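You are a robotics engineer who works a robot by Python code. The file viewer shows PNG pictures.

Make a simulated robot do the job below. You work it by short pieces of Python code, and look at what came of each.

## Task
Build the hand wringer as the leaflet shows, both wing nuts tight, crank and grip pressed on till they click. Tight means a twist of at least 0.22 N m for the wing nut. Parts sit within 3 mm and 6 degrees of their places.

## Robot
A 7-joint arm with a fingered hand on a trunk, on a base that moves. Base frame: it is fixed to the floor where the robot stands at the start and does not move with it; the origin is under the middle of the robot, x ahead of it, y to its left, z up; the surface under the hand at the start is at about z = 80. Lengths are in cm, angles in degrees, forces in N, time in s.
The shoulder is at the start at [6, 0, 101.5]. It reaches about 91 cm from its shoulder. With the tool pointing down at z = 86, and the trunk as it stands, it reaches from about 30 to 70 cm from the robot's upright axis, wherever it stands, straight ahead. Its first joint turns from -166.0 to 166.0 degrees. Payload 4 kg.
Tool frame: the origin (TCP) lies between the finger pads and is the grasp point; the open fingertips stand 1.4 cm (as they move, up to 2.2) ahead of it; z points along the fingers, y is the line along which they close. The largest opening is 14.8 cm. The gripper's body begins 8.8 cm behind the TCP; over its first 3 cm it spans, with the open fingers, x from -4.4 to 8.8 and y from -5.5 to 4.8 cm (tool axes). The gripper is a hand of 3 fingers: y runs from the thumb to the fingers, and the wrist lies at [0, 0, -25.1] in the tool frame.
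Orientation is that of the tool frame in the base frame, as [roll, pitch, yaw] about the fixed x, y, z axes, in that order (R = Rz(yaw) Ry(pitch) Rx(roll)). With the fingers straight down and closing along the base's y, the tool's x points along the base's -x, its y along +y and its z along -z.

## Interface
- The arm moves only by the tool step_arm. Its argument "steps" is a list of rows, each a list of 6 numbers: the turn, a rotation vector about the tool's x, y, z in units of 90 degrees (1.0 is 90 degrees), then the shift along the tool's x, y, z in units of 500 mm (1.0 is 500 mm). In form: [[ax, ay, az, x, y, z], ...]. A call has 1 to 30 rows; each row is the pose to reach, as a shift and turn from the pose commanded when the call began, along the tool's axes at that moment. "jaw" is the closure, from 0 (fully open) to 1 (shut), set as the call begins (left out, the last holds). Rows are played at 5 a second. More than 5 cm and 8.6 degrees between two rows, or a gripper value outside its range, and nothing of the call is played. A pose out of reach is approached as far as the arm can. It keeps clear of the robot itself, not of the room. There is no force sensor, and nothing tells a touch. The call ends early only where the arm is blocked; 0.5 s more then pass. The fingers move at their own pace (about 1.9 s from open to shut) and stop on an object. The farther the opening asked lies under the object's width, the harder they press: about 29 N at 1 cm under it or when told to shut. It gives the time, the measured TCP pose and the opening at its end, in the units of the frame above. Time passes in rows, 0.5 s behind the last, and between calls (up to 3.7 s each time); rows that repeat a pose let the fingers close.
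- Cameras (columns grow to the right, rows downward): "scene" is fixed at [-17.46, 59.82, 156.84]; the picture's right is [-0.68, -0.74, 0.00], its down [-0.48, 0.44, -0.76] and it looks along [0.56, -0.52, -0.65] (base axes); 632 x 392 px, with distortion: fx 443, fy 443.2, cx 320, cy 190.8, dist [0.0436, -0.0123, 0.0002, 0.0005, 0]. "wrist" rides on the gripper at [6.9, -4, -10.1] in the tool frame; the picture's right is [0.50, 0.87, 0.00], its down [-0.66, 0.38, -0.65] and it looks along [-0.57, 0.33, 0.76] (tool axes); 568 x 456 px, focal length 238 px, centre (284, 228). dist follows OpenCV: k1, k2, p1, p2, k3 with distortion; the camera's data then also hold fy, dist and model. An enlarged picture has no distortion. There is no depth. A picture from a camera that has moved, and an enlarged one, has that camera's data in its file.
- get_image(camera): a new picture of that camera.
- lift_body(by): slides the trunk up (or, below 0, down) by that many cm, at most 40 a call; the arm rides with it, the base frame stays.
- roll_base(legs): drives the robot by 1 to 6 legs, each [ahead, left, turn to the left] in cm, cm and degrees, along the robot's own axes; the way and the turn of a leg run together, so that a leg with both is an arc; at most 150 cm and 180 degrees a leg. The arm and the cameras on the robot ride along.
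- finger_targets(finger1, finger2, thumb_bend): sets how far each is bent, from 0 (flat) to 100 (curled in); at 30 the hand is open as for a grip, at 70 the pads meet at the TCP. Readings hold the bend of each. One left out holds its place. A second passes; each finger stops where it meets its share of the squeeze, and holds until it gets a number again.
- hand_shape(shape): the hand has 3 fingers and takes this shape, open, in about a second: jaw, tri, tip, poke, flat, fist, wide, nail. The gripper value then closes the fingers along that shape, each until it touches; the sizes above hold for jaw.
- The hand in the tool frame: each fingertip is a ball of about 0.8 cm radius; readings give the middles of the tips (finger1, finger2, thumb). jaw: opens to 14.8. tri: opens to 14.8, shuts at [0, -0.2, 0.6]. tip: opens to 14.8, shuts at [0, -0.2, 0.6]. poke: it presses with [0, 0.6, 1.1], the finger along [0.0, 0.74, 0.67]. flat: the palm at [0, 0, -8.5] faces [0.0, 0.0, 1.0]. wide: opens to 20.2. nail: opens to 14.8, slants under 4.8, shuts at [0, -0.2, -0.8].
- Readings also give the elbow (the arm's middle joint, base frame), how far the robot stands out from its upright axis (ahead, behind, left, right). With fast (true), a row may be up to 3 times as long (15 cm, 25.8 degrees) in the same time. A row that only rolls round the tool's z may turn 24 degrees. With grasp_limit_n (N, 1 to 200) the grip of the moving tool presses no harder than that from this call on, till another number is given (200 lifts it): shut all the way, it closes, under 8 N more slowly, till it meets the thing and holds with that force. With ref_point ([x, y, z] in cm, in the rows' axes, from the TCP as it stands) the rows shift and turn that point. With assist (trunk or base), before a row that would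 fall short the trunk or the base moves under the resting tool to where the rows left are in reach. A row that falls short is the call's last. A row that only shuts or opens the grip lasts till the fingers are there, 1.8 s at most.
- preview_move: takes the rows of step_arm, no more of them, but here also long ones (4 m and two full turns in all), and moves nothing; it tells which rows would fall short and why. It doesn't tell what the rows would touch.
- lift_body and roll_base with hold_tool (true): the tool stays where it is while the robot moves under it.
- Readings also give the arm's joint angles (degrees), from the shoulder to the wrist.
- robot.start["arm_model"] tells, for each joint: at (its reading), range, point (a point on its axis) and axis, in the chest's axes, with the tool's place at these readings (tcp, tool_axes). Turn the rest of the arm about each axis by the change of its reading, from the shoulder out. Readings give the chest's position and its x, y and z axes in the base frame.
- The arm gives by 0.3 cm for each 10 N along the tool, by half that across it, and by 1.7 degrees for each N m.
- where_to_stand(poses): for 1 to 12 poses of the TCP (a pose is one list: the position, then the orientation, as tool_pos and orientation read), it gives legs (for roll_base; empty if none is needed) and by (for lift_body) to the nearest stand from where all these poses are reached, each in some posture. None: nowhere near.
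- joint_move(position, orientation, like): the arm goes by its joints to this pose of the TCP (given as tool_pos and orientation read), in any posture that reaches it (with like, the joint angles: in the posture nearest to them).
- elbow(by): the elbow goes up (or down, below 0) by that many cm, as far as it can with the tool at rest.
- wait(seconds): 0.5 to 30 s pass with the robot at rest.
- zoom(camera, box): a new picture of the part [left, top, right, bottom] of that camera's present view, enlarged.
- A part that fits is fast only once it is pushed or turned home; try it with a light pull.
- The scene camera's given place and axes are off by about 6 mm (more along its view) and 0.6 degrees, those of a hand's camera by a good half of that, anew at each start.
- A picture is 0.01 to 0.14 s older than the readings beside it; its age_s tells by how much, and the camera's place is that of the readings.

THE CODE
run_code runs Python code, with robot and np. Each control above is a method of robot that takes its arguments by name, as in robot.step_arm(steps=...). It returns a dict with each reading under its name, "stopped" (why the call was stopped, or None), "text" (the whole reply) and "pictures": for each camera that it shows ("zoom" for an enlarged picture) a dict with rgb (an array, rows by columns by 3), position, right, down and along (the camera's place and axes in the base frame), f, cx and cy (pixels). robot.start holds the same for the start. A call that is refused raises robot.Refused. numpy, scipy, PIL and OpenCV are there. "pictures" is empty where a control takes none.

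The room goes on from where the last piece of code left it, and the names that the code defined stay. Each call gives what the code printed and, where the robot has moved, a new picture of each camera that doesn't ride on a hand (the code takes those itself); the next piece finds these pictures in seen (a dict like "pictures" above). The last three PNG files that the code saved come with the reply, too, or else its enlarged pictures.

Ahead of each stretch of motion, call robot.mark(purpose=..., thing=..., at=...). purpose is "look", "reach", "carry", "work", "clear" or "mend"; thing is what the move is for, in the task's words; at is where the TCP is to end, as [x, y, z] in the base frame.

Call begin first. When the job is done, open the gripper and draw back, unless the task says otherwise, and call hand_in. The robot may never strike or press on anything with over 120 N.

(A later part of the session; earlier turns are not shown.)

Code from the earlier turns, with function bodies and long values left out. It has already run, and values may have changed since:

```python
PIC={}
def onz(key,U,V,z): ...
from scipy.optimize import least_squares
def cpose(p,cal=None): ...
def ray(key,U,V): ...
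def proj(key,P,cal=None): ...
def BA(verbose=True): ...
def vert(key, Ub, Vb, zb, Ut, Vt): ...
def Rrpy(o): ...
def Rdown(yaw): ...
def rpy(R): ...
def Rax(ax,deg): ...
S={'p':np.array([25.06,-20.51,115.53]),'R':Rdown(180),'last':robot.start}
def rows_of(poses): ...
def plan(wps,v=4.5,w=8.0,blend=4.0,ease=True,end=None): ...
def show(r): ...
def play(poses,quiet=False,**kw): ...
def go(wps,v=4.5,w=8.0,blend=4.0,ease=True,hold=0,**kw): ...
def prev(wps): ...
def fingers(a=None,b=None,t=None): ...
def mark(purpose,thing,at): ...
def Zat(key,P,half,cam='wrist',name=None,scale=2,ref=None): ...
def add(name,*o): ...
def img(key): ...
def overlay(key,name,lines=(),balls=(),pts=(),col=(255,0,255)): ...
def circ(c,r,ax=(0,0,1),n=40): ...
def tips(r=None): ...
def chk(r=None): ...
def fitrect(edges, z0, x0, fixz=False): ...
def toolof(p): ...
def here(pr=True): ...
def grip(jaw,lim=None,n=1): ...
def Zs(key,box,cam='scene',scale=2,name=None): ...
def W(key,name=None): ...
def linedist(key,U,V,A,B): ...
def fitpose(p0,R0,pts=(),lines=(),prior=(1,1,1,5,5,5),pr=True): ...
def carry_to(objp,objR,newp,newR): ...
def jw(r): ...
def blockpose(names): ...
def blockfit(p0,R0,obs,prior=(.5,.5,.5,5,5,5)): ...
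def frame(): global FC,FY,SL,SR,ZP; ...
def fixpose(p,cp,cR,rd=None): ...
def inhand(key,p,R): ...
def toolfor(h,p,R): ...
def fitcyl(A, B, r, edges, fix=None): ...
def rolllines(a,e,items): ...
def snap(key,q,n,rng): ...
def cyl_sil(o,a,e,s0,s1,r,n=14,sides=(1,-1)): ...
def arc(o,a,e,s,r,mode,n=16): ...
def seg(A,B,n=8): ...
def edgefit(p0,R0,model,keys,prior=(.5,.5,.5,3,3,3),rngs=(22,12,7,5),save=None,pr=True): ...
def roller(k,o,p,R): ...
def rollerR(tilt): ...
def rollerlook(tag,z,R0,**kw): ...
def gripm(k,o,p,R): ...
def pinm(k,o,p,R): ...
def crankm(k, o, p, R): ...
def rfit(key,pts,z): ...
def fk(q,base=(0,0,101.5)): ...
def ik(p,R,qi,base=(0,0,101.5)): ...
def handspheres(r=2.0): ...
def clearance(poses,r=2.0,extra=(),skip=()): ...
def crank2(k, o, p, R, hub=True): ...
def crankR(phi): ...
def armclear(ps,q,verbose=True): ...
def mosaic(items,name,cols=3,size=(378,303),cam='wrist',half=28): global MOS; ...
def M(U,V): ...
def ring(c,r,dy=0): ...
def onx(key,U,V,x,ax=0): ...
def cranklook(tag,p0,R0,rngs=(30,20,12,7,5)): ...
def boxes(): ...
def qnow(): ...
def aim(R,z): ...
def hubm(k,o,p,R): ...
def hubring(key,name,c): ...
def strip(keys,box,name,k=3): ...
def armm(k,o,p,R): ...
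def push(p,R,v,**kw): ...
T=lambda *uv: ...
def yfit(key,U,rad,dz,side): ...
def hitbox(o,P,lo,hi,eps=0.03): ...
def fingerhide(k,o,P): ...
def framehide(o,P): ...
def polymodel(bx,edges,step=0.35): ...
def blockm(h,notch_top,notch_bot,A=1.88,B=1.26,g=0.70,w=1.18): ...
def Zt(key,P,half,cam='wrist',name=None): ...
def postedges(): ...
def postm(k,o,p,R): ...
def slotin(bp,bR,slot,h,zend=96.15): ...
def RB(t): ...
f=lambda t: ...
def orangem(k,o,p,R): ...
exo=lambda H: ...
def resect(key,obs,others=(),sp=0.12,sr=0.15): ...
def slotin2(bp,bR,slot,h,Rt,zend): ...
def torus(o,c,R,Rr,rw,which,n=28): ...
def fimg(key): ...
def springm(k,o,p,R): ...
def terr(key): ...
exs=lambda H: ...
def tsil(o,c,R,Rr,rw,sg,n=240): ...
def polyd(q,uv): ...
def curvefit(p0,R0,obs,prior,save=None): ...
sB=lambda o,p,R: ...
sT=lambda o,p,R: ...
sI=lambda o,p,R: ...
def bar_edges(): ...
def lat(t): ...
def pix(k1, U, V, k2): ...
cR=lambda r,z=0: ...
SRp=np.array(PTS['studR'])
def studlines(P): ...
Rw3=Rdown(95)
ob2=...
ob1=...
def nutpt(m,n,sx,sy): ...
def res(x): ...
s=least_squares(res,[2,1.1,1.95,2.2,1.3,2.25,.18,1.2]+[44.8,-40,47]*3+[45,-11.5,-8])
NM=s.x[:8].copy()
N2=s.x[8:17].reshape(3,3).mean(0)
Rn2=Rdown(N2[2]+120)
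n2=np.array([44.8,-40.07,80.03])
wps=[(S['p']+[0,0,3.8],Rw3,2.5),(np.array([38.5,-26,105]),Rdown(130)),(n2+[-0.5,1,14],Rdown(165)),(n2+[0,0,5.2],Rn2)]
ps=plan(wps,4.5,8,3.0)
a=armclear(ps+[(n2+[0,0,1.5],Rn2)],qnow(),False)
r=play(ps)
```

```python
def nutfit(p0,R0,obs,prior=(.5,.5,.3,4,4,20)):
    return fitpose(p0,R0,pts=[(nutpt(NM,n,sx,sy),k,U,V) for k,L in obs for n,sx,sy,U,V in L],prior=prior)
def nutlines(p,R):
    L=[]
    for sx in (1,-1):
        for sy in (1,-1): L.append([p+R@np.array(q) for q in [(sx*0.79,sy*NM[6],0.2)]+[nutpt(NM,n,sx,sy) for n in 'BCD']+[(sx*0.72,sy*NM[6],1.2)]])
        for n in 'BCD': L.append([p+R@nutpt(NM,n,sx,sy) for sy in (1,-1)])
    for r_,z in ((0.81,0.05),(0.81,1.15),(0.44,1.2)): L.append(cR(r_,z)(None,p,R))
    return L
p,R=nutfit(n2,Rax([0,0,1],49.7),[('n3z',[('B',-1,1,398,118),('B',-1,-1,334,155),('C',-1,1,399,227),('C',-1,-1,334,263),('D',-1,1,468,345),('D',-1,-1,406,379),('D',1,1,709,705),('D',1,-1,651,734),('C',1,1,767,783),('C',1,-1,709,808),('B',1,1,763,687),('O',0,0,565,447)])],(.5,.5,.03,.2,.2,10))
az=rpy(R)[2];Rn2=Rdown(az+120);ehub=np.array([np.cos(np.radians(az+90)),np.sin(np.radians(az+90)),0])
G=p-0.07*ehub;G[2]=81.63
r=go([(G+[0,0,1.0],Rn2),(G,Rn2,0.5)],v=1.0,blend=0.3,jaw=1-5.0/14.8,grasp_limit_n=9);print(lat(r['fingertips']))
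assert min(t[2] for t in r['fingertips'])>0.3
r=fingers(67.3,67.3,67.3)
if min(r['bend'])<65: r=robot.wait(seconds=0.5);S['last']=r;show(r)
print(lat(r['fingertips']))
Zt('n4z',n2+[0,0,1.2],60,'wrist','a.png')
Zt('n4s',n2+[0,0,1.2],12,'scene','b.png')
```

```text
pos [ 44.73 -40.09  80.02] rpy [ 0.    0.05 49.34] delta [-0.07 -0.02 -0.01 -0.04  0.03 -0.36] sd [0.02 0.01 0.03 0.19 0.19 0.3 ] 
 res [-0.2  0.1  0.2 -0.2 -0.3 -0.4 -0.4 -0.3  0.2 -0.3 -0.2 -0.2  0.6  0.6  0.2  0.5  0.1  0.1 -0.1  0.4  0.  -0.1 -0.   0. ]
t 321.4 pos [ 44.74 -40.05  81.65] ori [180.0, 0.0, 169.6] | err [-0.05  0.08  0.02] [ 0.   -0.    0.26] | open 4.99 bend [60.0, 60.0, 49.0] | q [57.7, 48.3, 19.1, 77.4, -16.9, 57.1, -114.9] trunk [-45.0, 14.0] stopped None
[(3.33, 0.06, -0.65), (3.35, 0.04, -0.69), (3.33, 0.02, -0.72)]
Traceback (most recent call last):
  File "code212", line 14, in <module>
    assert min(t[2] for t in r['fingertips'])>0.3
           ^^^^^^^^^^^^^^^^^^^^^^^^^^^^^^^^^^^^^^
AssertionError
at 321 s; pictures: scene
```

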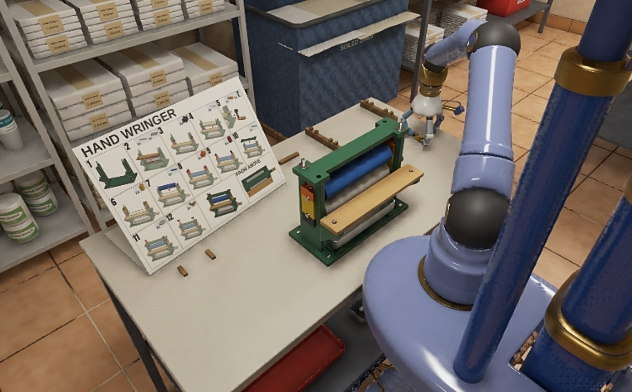

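```python
r=fingers(59,59,59);print(lat(r['fingertips']))
assert min(t[2] for t in r['fingertips'])>0.3
r=fingers(67.3,67.3,67.3);print(lat(r['fingertips']))
Zt('n4z',n2+[0,0,1.2],60,'wrist','a.png')
Zt('n4s',n2+[0,0,1.2],12,'scene','b.png')
```

```text
t 322.7 pos [ 44.74 -40.05  81.67] ori [180.0, 0.0, 169.6] | err [-0.05  0.08  0.04] [ 0.   -0.    0.26] | open 2.16 bend [64.0, 64.0, 60.0] | q [57.7, 48.2, 19.2, 77.5, -16.9, 57.1, -114.9] trunk [-45.0, 14.0] stopped None
tips [[2.21, 1.4, -0.3], [-2.14, 1.11, -0.41], [-0.05, -1.66, -0.83]]
[(2.61, 0.11, -0.3), (2.41, 0.11, -0.41), (1.66, -0.05, -0.83)]
Traceback (most recent call last):
  File "code213", line 2, in <module>
    assert min(t[2] for t in r['fingertips'])>0.3
           ^^^^^^^^^^^^^^^^^^^^^^^^^^^^^^^^^^^^^^
AssertionError
at 323 s; pictures: scene
```

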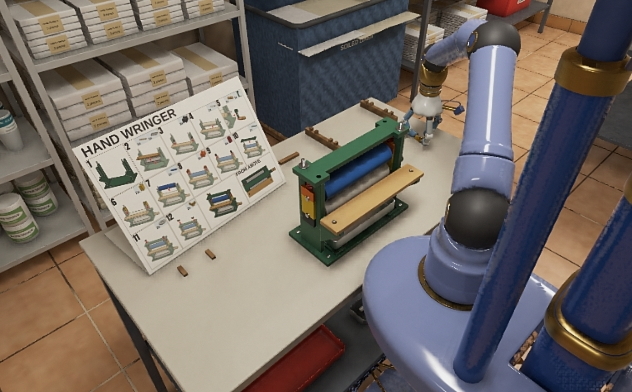

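```python
Zt('n4z',n2+[0,0,1.5],90,'wrist','a.png')
Zt('n4s',n2+[0,0,1.8],14,'scene','b.png')
W('n4','c.png')
print(S['last']['text'])
```

```text
clock: 322.7
tool_pos: [44.74, -40.05, 81.67]
orientation: [180.0, 0.0, 169.6]
opening: 2.16
shape: fingers
bend: [64.0, 64.0, 60.0]
fingertips: [[2.21, 1.4, -0.3], [-2.14, 1.11, -0.41], [-0.05, -1.66, -0.83]]
joint angles: [57.7, 48.2, 19.2, 77.5, -16.9, 57.1, -114.9]
elbow: [21.57, -22.39, 121.57]
trunk travel left (down, up): [-45.0, 14.0]
robot x, y, heading: [0.01, -0.06, -0.1]
stands out: [52.0, 28.5, 32.2, 47.1]
chest position: [-0.09, -0.11, 101.46]
chest axes: [[1.0, 0.0, -0.0001], [0.0, 1.0, 0.0001], [0.0001, -0.0001, 1.0]]
at 323 s; pictures: a.png, b.png, c.png
```

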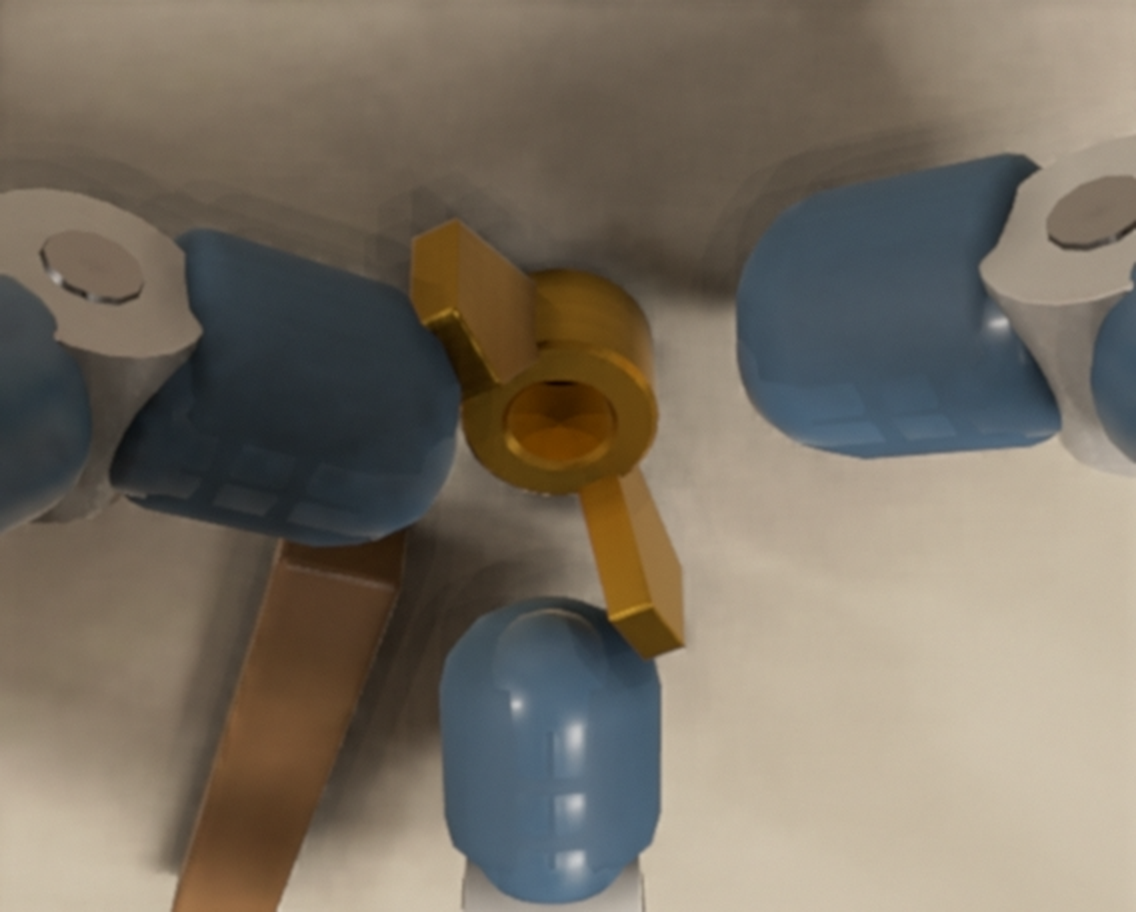

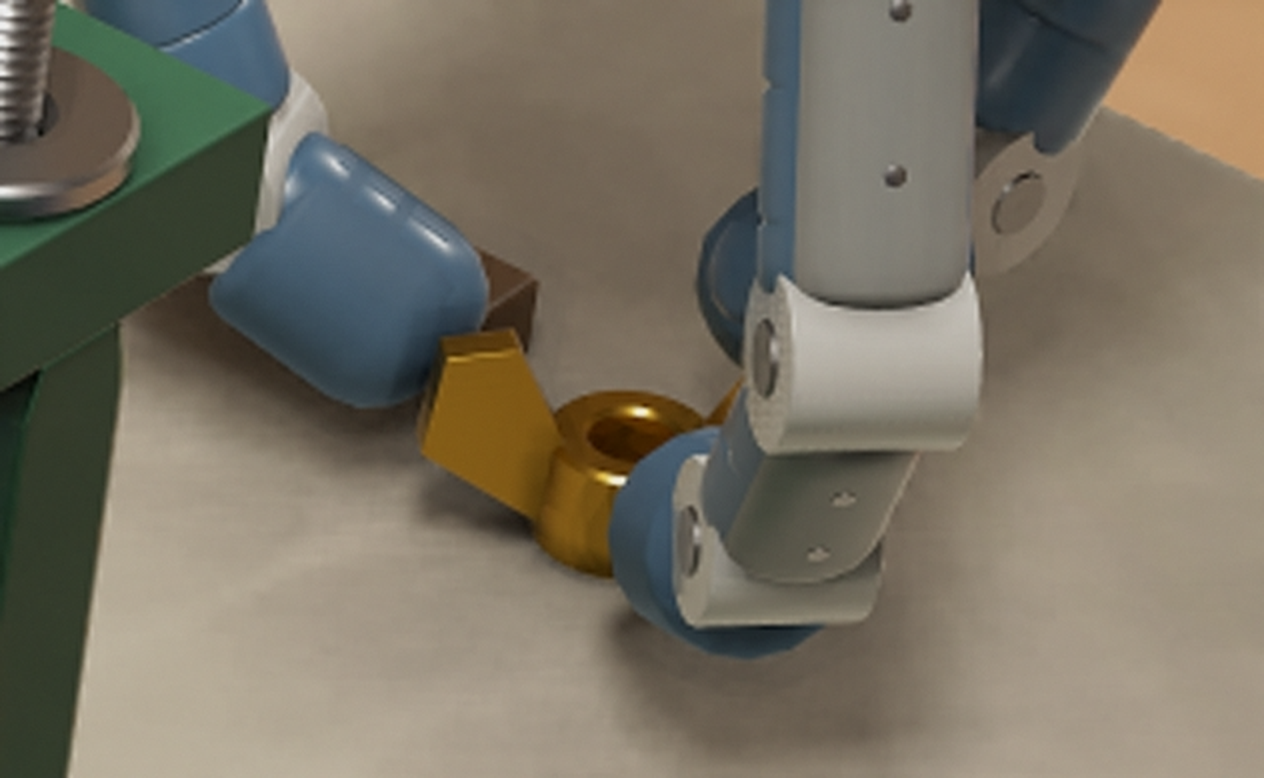

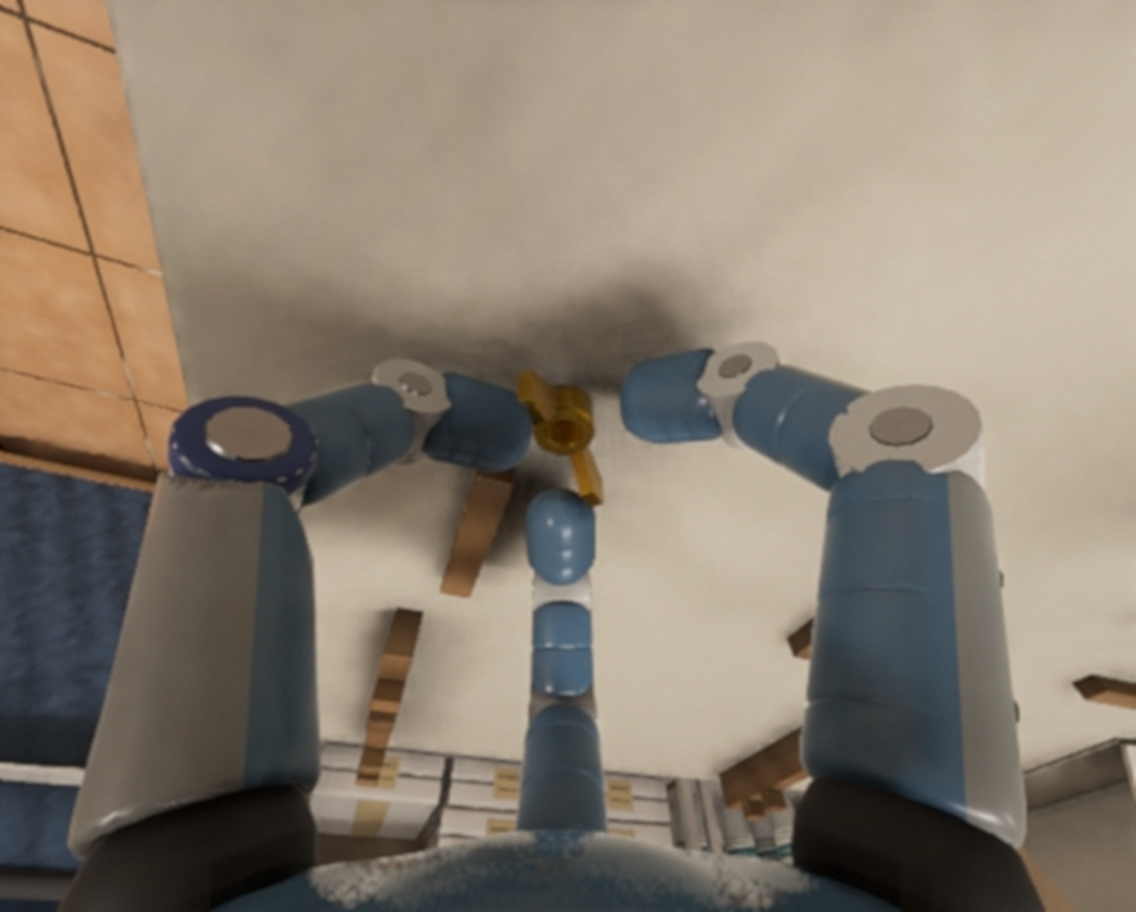

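```python
r=robot.hand_shape(shape='jaw');S['last']=r;show(r);print(lat(r['fingertips']))
r=grip(1-2*(1.33-0.8)/14.8,8);print(lat(r['fingertips']))
Zt('n5z',n2+[0,0,1.2],60,'wrist','a.png')
Zt('n5s',n2+[0,0,1.4],12,'scene','b.png')
```

```text
t 323.6 pos [ 44.73 -40.04  81.66] ori [180.0, 0.0, 169.6] | err [-0.06  0.09  0.03] [ 0.   -0.    0.26] | open 14.11 bend [31.0, 31.0, 32.0] | q [57.7, 48.3, 19.2, 77.5, -16.9, 57.1, -114.9] trunk [-45.0, 14.0] stopped None
[(8.0, 0.01, 0.73), (8.1, 0.06, 0.64), (8.05, -0.02, 0.72)]
t 326.6 pos [ 44.74 -40.05  81.66] ori [180.0, 0.0, 169.6] | err [-0.05  0.08  0.03] [ 0.   -0.    0.26] | open 2.27 bend [68.0, 70.0, 62.0] | q [57.7, 48.2, 19.2, 77.5, -16.9, 57.1, -114.9] trunk [-45.0, 14.0] stopped None
tips [[1.13, 0.48, 0.51], [-0.91, 0.26, 0.47], [0.03, -1.86, 0.43]]
[(1.22, -0.15, 0.51), (0.92, 0.23, 0.47), (1.86, 0.03, 0.43)]
at 327 s; pictures: scene, a.png, b.png
```

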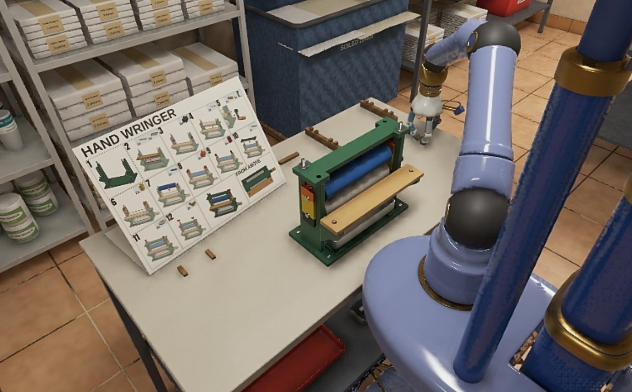

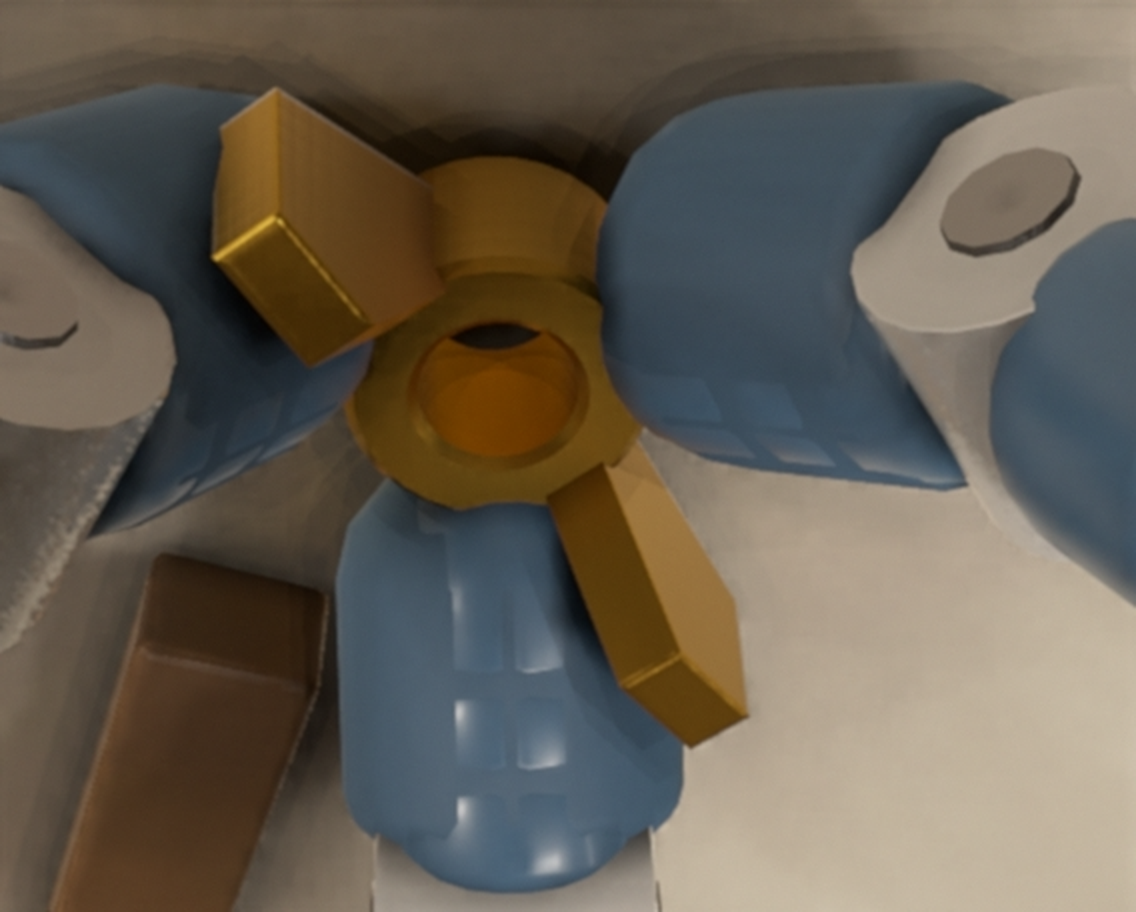

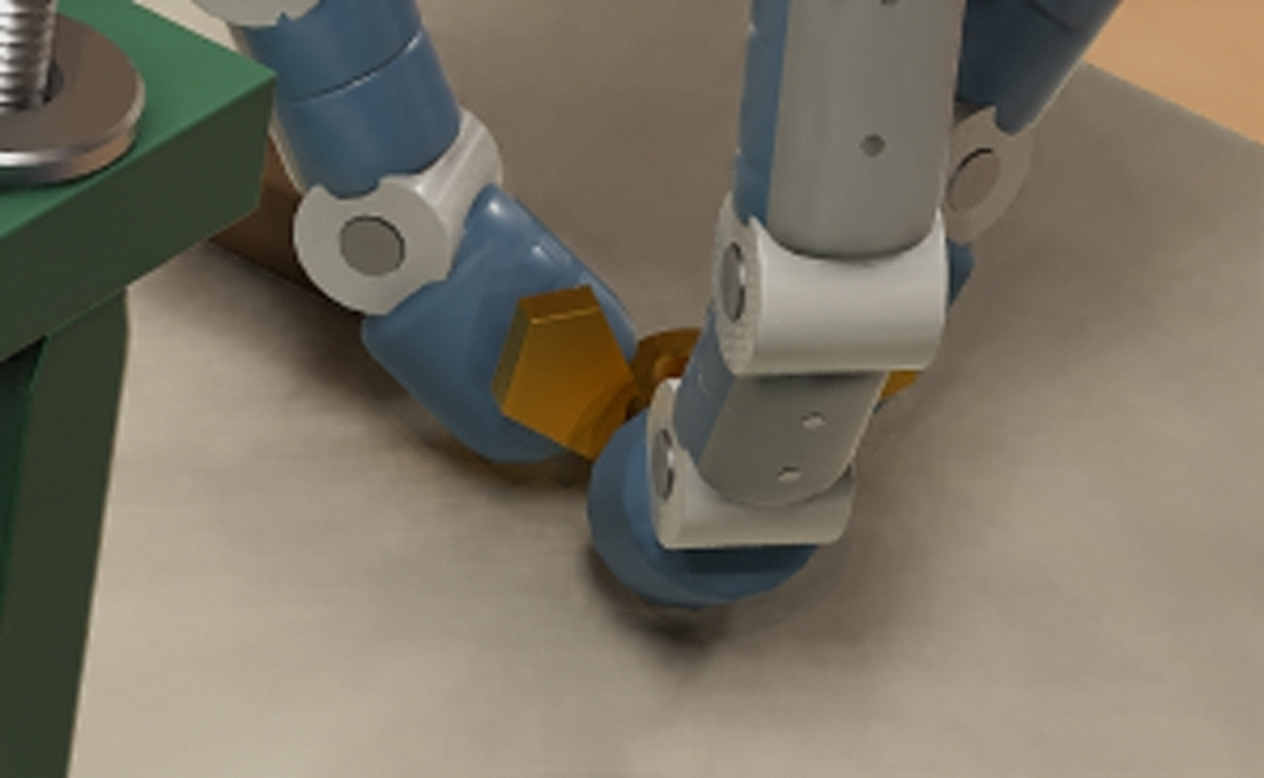

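```python
p,R=nutfit(n2,Rax([0,0,1],49.7),[('n5z',[('B',-1,1,278,88),('B',-1,-1,220,128),('C',-1,1,277,216),('C',-1,-1,213,259),('D',-1,1,371,325),('D',-1,-1,310,366),('D',1,1,679,651),('D',1,-1,621,686),('C',1,1,749,716),('C',1,-1,692,748),('B',1,1,735,606),('O',0,0,499,394)]),('n5s',[('C',1,1,530,324),('C',1,-1,523,298),('D',1,1,599,310),('D',1,-1,589,285),('B',1,1,501,414),('B',1,-1,491,391)])],(.7,.7,.3,8,8,15))
HN=inhand('n5z',p,R);print(HN[0],HN[1].round(3));print((np.array(PIC['n5z']['tips'])-HN[0])@HN[1])
overlay('n5z','a.png',lines=nutlines(p,R))
```

```text
pos [ 44.46 -40.57  80.28] rpy [-3.49 -0.31 54.95] delta [-0.34 -0.5   0.25 -1.89 -2.95  5.24] sd [0.03 0.02 0.02 0.68 0.74 0.37] 
 res [-0.2 -0.1 -0.5  0.3  0.  -0.7  0.  -0.4  0.2 -0.2 -0.2 -0.   0.5  0.1  0.2 -0.1  0.2 -0.3 -0.  -0.3  0.4 -1.7  0.1 -0.4 -0.3 -0.9 -1.9 -0.2  0.2 -0.7 -0.4
 -0.3  0.3 -0.3 -0.3 -0.6]
[ 0.21 -0.49  1.32] [[-0.42  0.91  0.06]
 [ 0.91  0.42  0.02]
 [-0.01  0.06 -1.  ]]
[[ 0.5   1.19  0.88]
 [ 1.15 -0.76  0.8 ]
 [-1.17 -0.79  0.85]]
at 327 s; pictures: a.png
```

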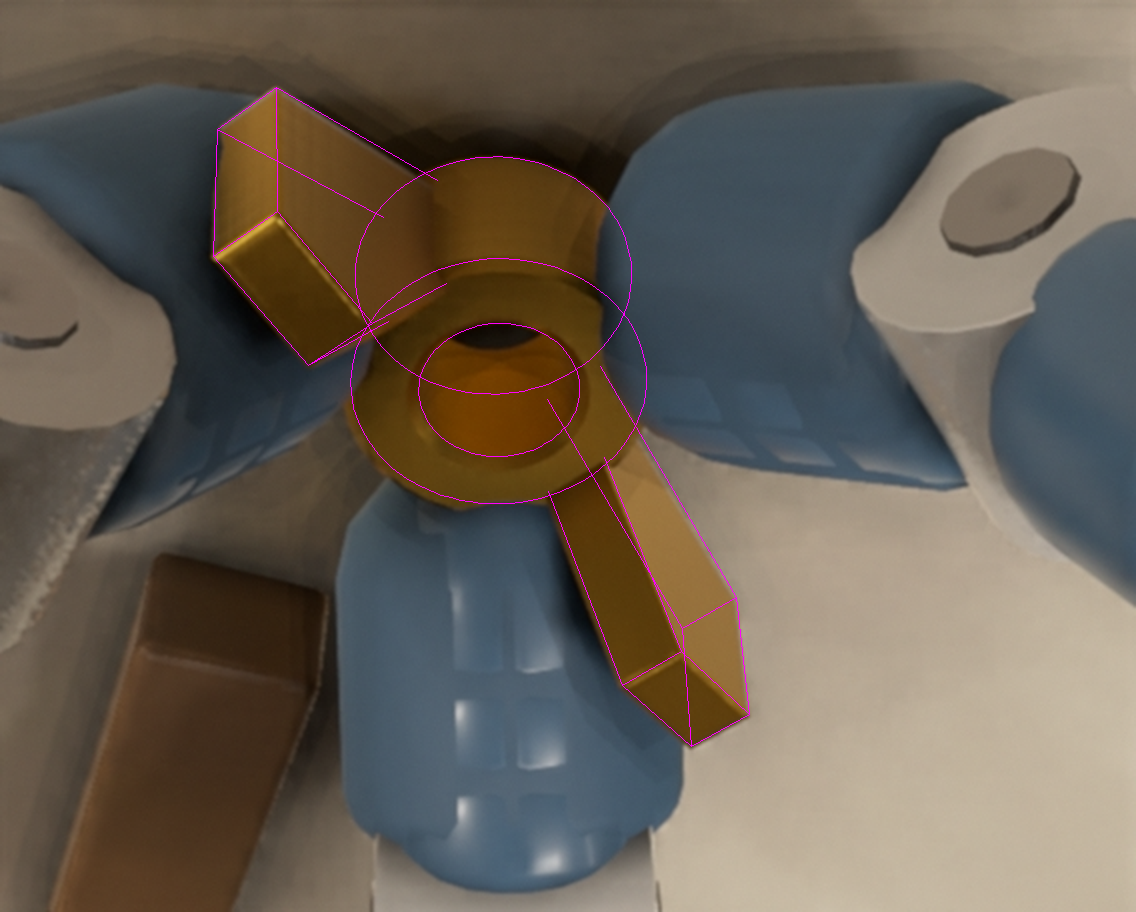

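```python
RN=Rax([0,0,1],99)
tp,tR=toolfor(HN,SRp+[0,0,0.6],RN);print(tp,rpy(tR))
mark('carry','wing nut',tp-[0,0,0.8])
r=go([(S['p']+[0,0,3.0],S['R'])],v=1.2);print(lat(r['fingertips']))
Zt('n6z',n2+[0,0,4.2],60,'wrist','a.png')
pp,RR=PIC['n6z']['tool']
overlay('n6z','a.png',lines=nutlines(pp+RR@HN[0],RR@HN[1]))
wps=[(np.array([43.5,-36.5,98]),Rdown(182)),(np.array([37.5,-22,108.5]),Rdown(202)),(tp+[0.3,-0.8,2.0],tR),(tp,tR,1.2)]
ps=plan(wps,3.5,8,3.0)
exn=[(HN[0]+HN[1]@np.array(q),rr) for q,rr in (((0,0,0.6),0.9),((1.6,0,1.6),0.7),((-1.6,0,1.6),0.7))]
clearance(ps[:-2],1.6,exn,skip=('nut2',))
r=robot.preview_move(steps=rows_of(ps));print(r['text'][:60])
a=armclear(ps,qnow(),False);print(min(x[2] for x in a),a[-1])
```

```text
[ 33.01 -11.35 105.94] [ 178.79   -3.28 -146.35]
t 327.9 pos [ 44.9  -40.27  84.64] ori [179.9, 0.0, 169.5] | err [ 0.11 -0.14  0.01] [ 0.1  -0.02  0.16] | open 2.19 bend [67.0, 70.0, 62.0] | q [57.9, 45.9, 19.8, 76.1, -16.1, 60.7, -115.4] trunk [-45.0, 14.0] stopped None
[(1.22, -0.15, 0.51), (0.92, 0.23, 0.47), (1.86, 0.03, 0.43)]
{'studR': (1.8, 13), 'topbar': (3.7, 13), 'padR': (3.5, 13)} 14
every row is in reach
fingertips at the last pose, as now be
15.3 (array([  61.,  -11.,   34.,  113.,    4.,   79., -152.]), np.float64(0.0), np.float64(16.2), array([  6.,   4., 135.]), array([ 34., -11., 131.]))
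at 328 s; pictures: scene, a.png
```

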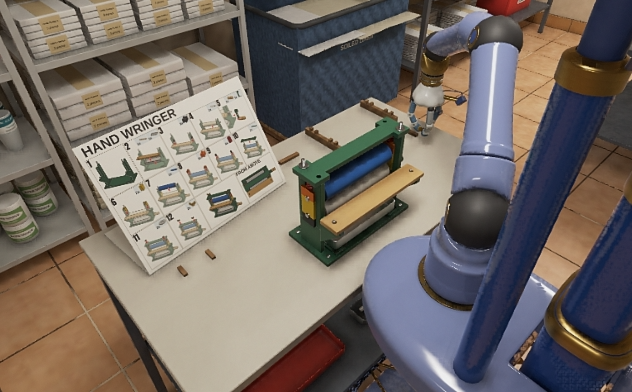

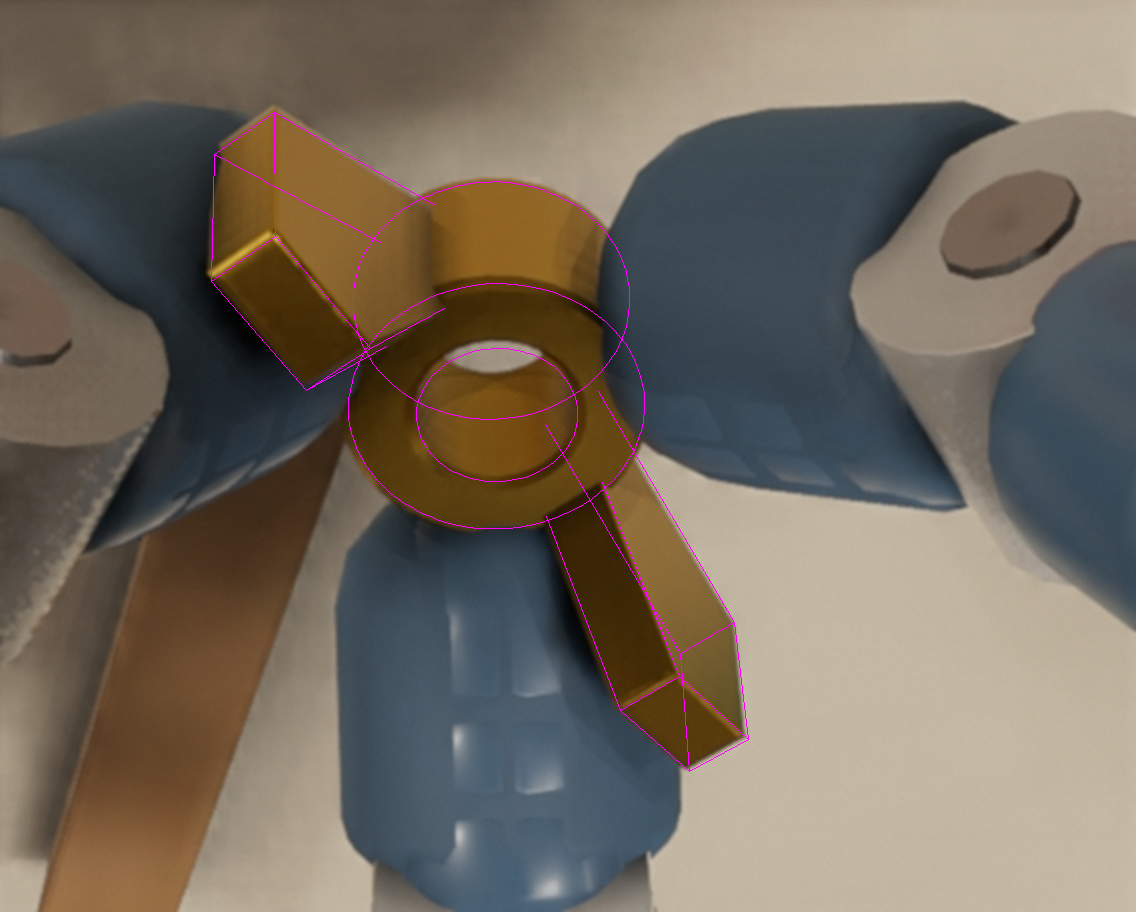

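```python
r=play(ps);print(lat(r['fingertips']));print(r["joints allow a turn about the tool's z of"])
Zt('n7z',SRp+[0,0,0.8],75,'wrist','a.png')
Zt('n7s',SRp+[0,0,0.8],16,'scene','b.png')
print(terr('n7z'))
```

```text
t 331.4 pos [ 32.98 -11.34 105.98] ori [178.7, -3.3, -146.5] | err [-0.03  0.01  0.04] [ 0.06  0.07 -0.16] | open 2.24 bend [68.0, 70.0, 62.0] | q [63.8, -11.7, 36.6, 113.1, 4.8, 79.0, -152.4] trunk [-45.0, 14.0] stopped None
[(1.22, -0.15, 0.51), (0.96, 0.15, 0.29), (1.86, 0.03, 0.43)]
[360.0, -20.0]
[-0.06  0.03 -0.01]
at 331 s; pictures: scene, a.png, b.png
```

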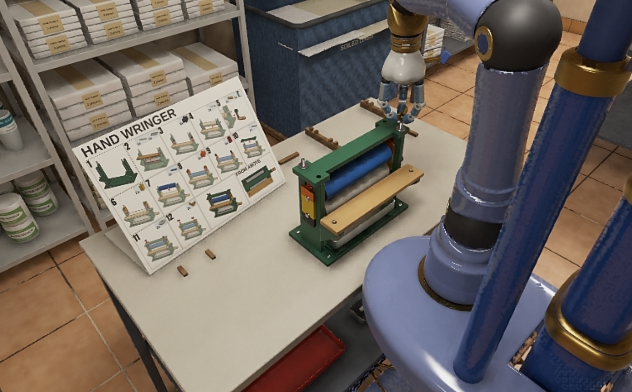

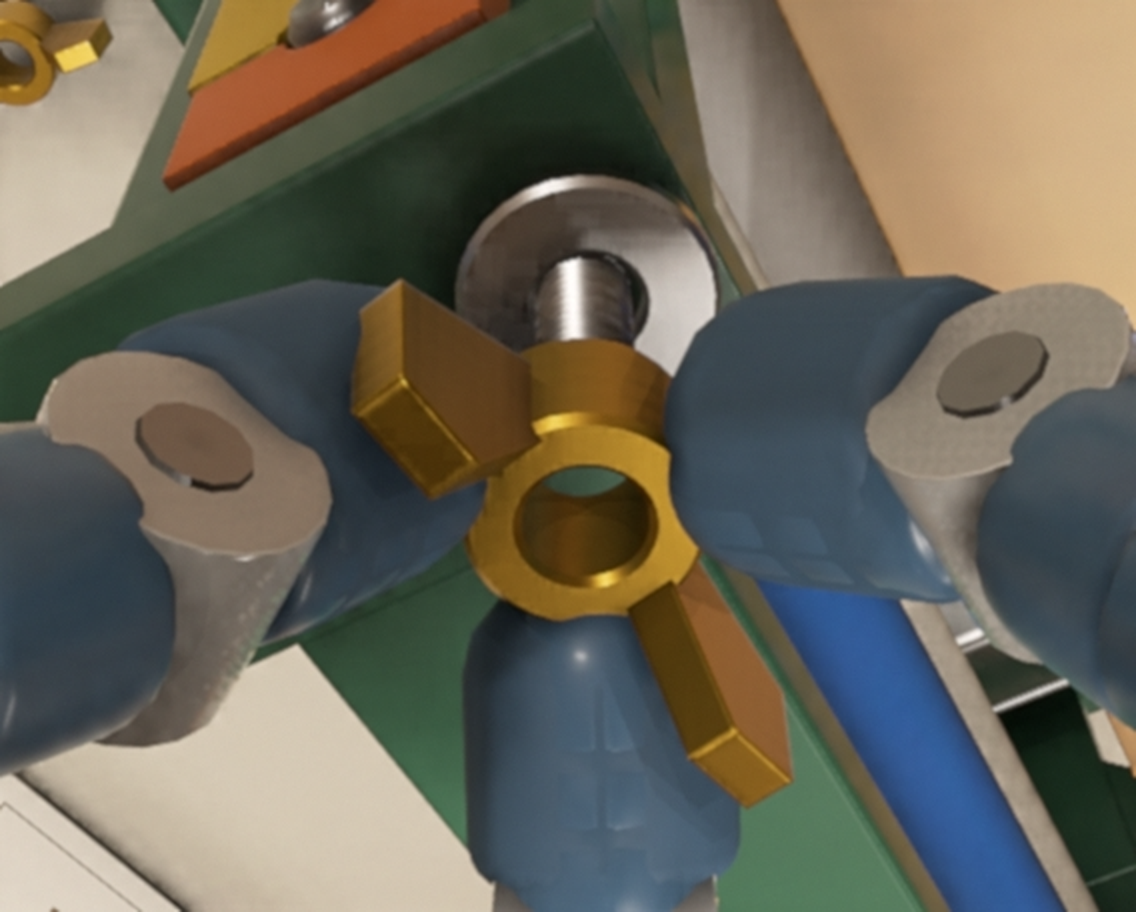

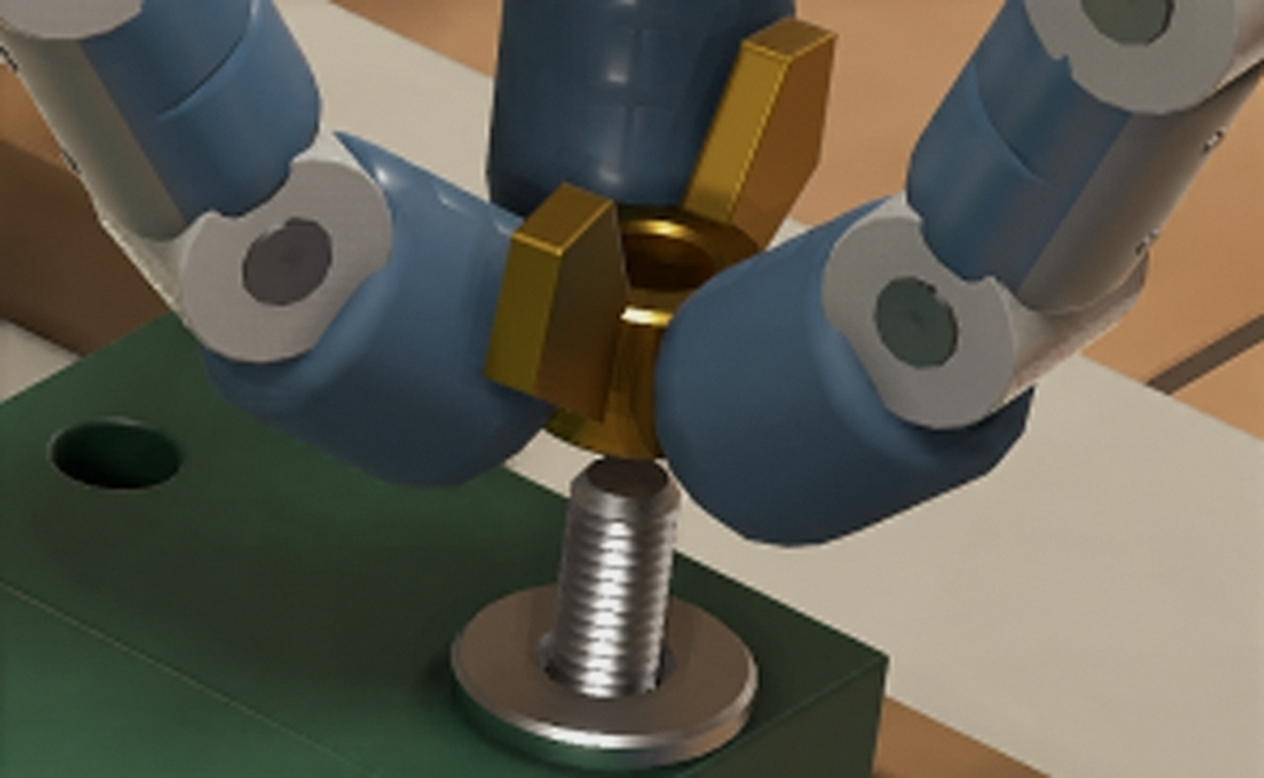

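```python
print(proj('n7s',SRp),(627,477))
wc=onz('n7s',604,661,102.47);print('washer centre',wc)
print(proj('n7z',wc),(587,300))
o,_=cpose(PIC['n7z']);e=(SRp-o)*[1,1,0];e/=np.linalg.norm(e)
bc=onz('n7s',888,656,102.22);print('bar corner',bc,proj('n7z',bc),(596,30))
resect('n7z',[(wc-1.04*e,588,192),(bc,597,33),(np.array([*(SRp-0.41*e)[:2],102.5]),586,259)])
tpp,tRR=PIC['n7z']['tool']
p,R=nutfit(tpp+tRR@HN[0],tRR@HN[1],[('n7z',[('B',-1,1,402,279),('B',-1,-1,360,313),('C',-1,1,403,376),('C',-1,-1,353,413),('D',-1,1,477,464),('D',-1,-1,431,499),('D',1,1,736,727),('D',1,-1,688,757),('C',1,1,793,779),('C',1,-1,746,807),('B',1,1,782,691),('O',0,0,585,526)]),('n7s',[('C',1,1,561,255),('C',1,-1,513,235),('D',1,1,613,201),('D',1,-1,567,182),('B',1,1,533,394),('B',1,-1,485,375),('D',-1,1,787,58),('D',-1,-1,742,41),('C',-1,1,836,34),('C',-1,-1,793,16),('B',-1,1,820,162)])],(.4,.4,.3,5,5,10))
print('off',p-SRp,'axis',R[:,2])
overlay('n7s','a.png',lines=nutlines(p,R));overlay('n7z','b.png',lines=nutlines(p,R))
```

```text
[627.07 478.31] (627, 477)
washer centre [ 33.05 -11.92 102.47]
[571.74 297.91] (587, 300)
bar corner [ 31.9  -13.81 102.22] [584.93  20.19] (596, 30)
dp [ 0.06 -0.12  0.03 -0.03 -0.02 -0.03] [-1.8 -1.1  0.9 -0.6  0.6  1.7]
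pos [ 33.11 -11.96 104.55] rpy [ -0.94  -1.53 100.05] delta [ 0.14 -0.1  -0.07  1.63 -0.69  1.17] sd [0.02 0.01 0.01 0.31 0.69 0.23] 
 res [ 0.2  0.7 -0.6  1.  -0.2 -0.1 -0.2 -0.1  0.4  0.1 -0.2  0.1 -0.4  0.4 -0.1  0.1 -0.5  0.3 -0.2  0.1 -0.2  0.   0.3 -0.1  0.4 -0.5  0.2 -0.1  0.1  0.2 -0.6
  0.5  0.4  0.4  0.3  0.6  1.5  0.2  0.7  0.1  0.4 -0.1 -0.8  0.   0.2  0.6]
off [ 0.08 -0.07  0.52] axis [-0.01 -0.03  1.  ]
at 331 s; pictures: a.png, b.png
```

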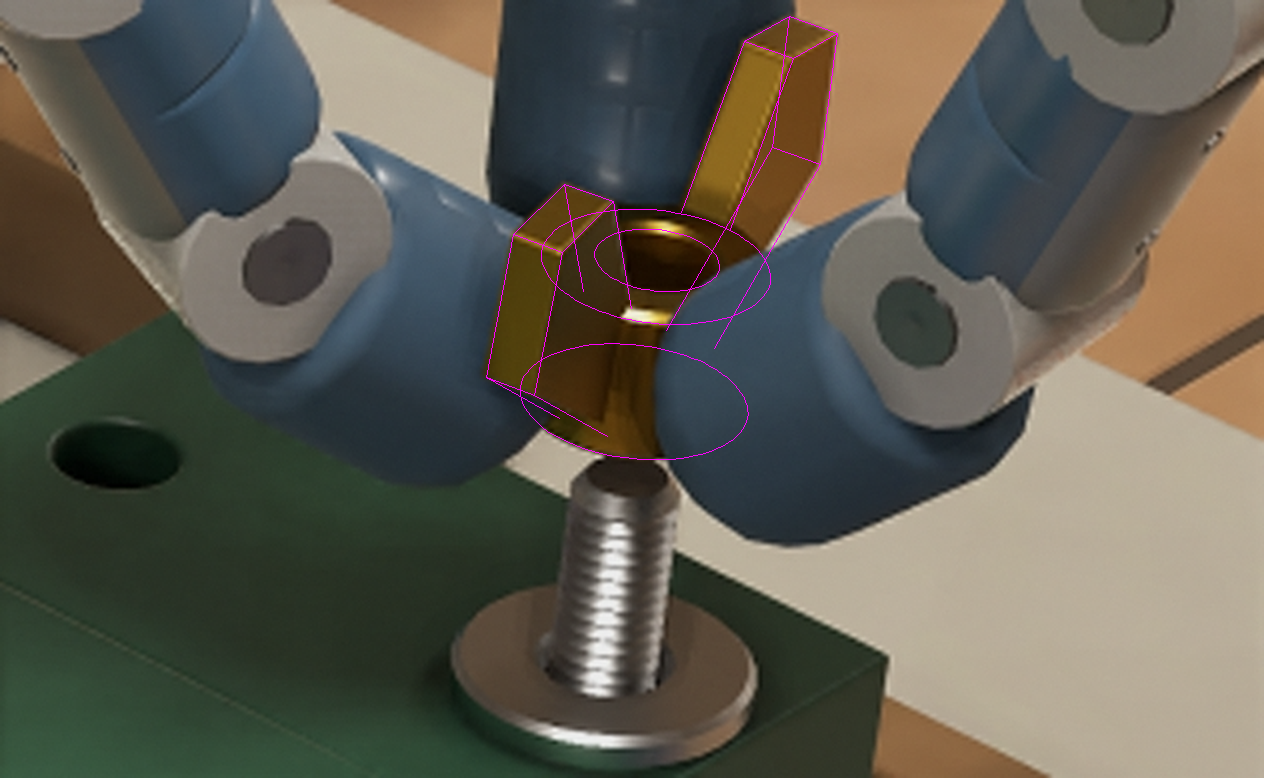

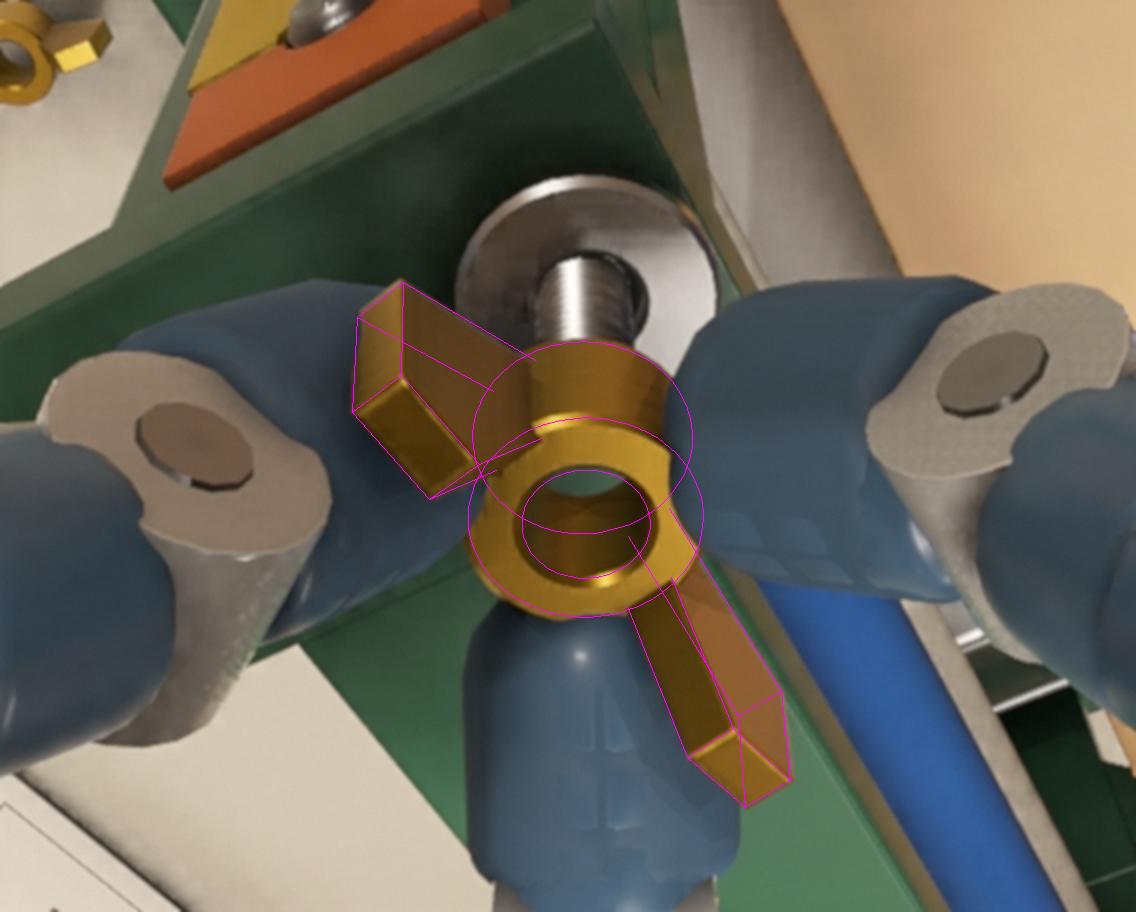

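```python
RN=Rax([0,0,1],100)
tp,tR=carry_to(p,R,SRp+[0,0,0.25],RN)
tp=tp+0.3*terr('n7z')*[1,1,0]
r=go([(tp,tR),(tp+[0,0,-0.7],tR)],v=0.25,w=2,blend=0.05,ease=False);print(lat(r['fingertips']))
Zt('n8z',SRp+[0,0,0.4],75,'wrist','a.png')
Zt('n8s',SRp+[0,0,0.8],16,'scene','b.png')
```

```text
t 332.9 pos [ 32.96 -11.22 104.96] ori [179.9, -4.7, -146.6] | err [0.03 0.01 0.01] [-0.04 -0.08 -0.14] | open 2.28 bend [68.0, 70.0, 62.0] | q [63.3, -11.8, 37.6, 114.8, 3.2, 77.1, -150.6] trunk [-45.0, 14.0] stopped None
[(1.18, -0.19, 0.52), (1.07, 0.27, 0.42), (2.0, 0.02, 0.44)]
at 333 s; pictures: scene, a.png, b.png
```

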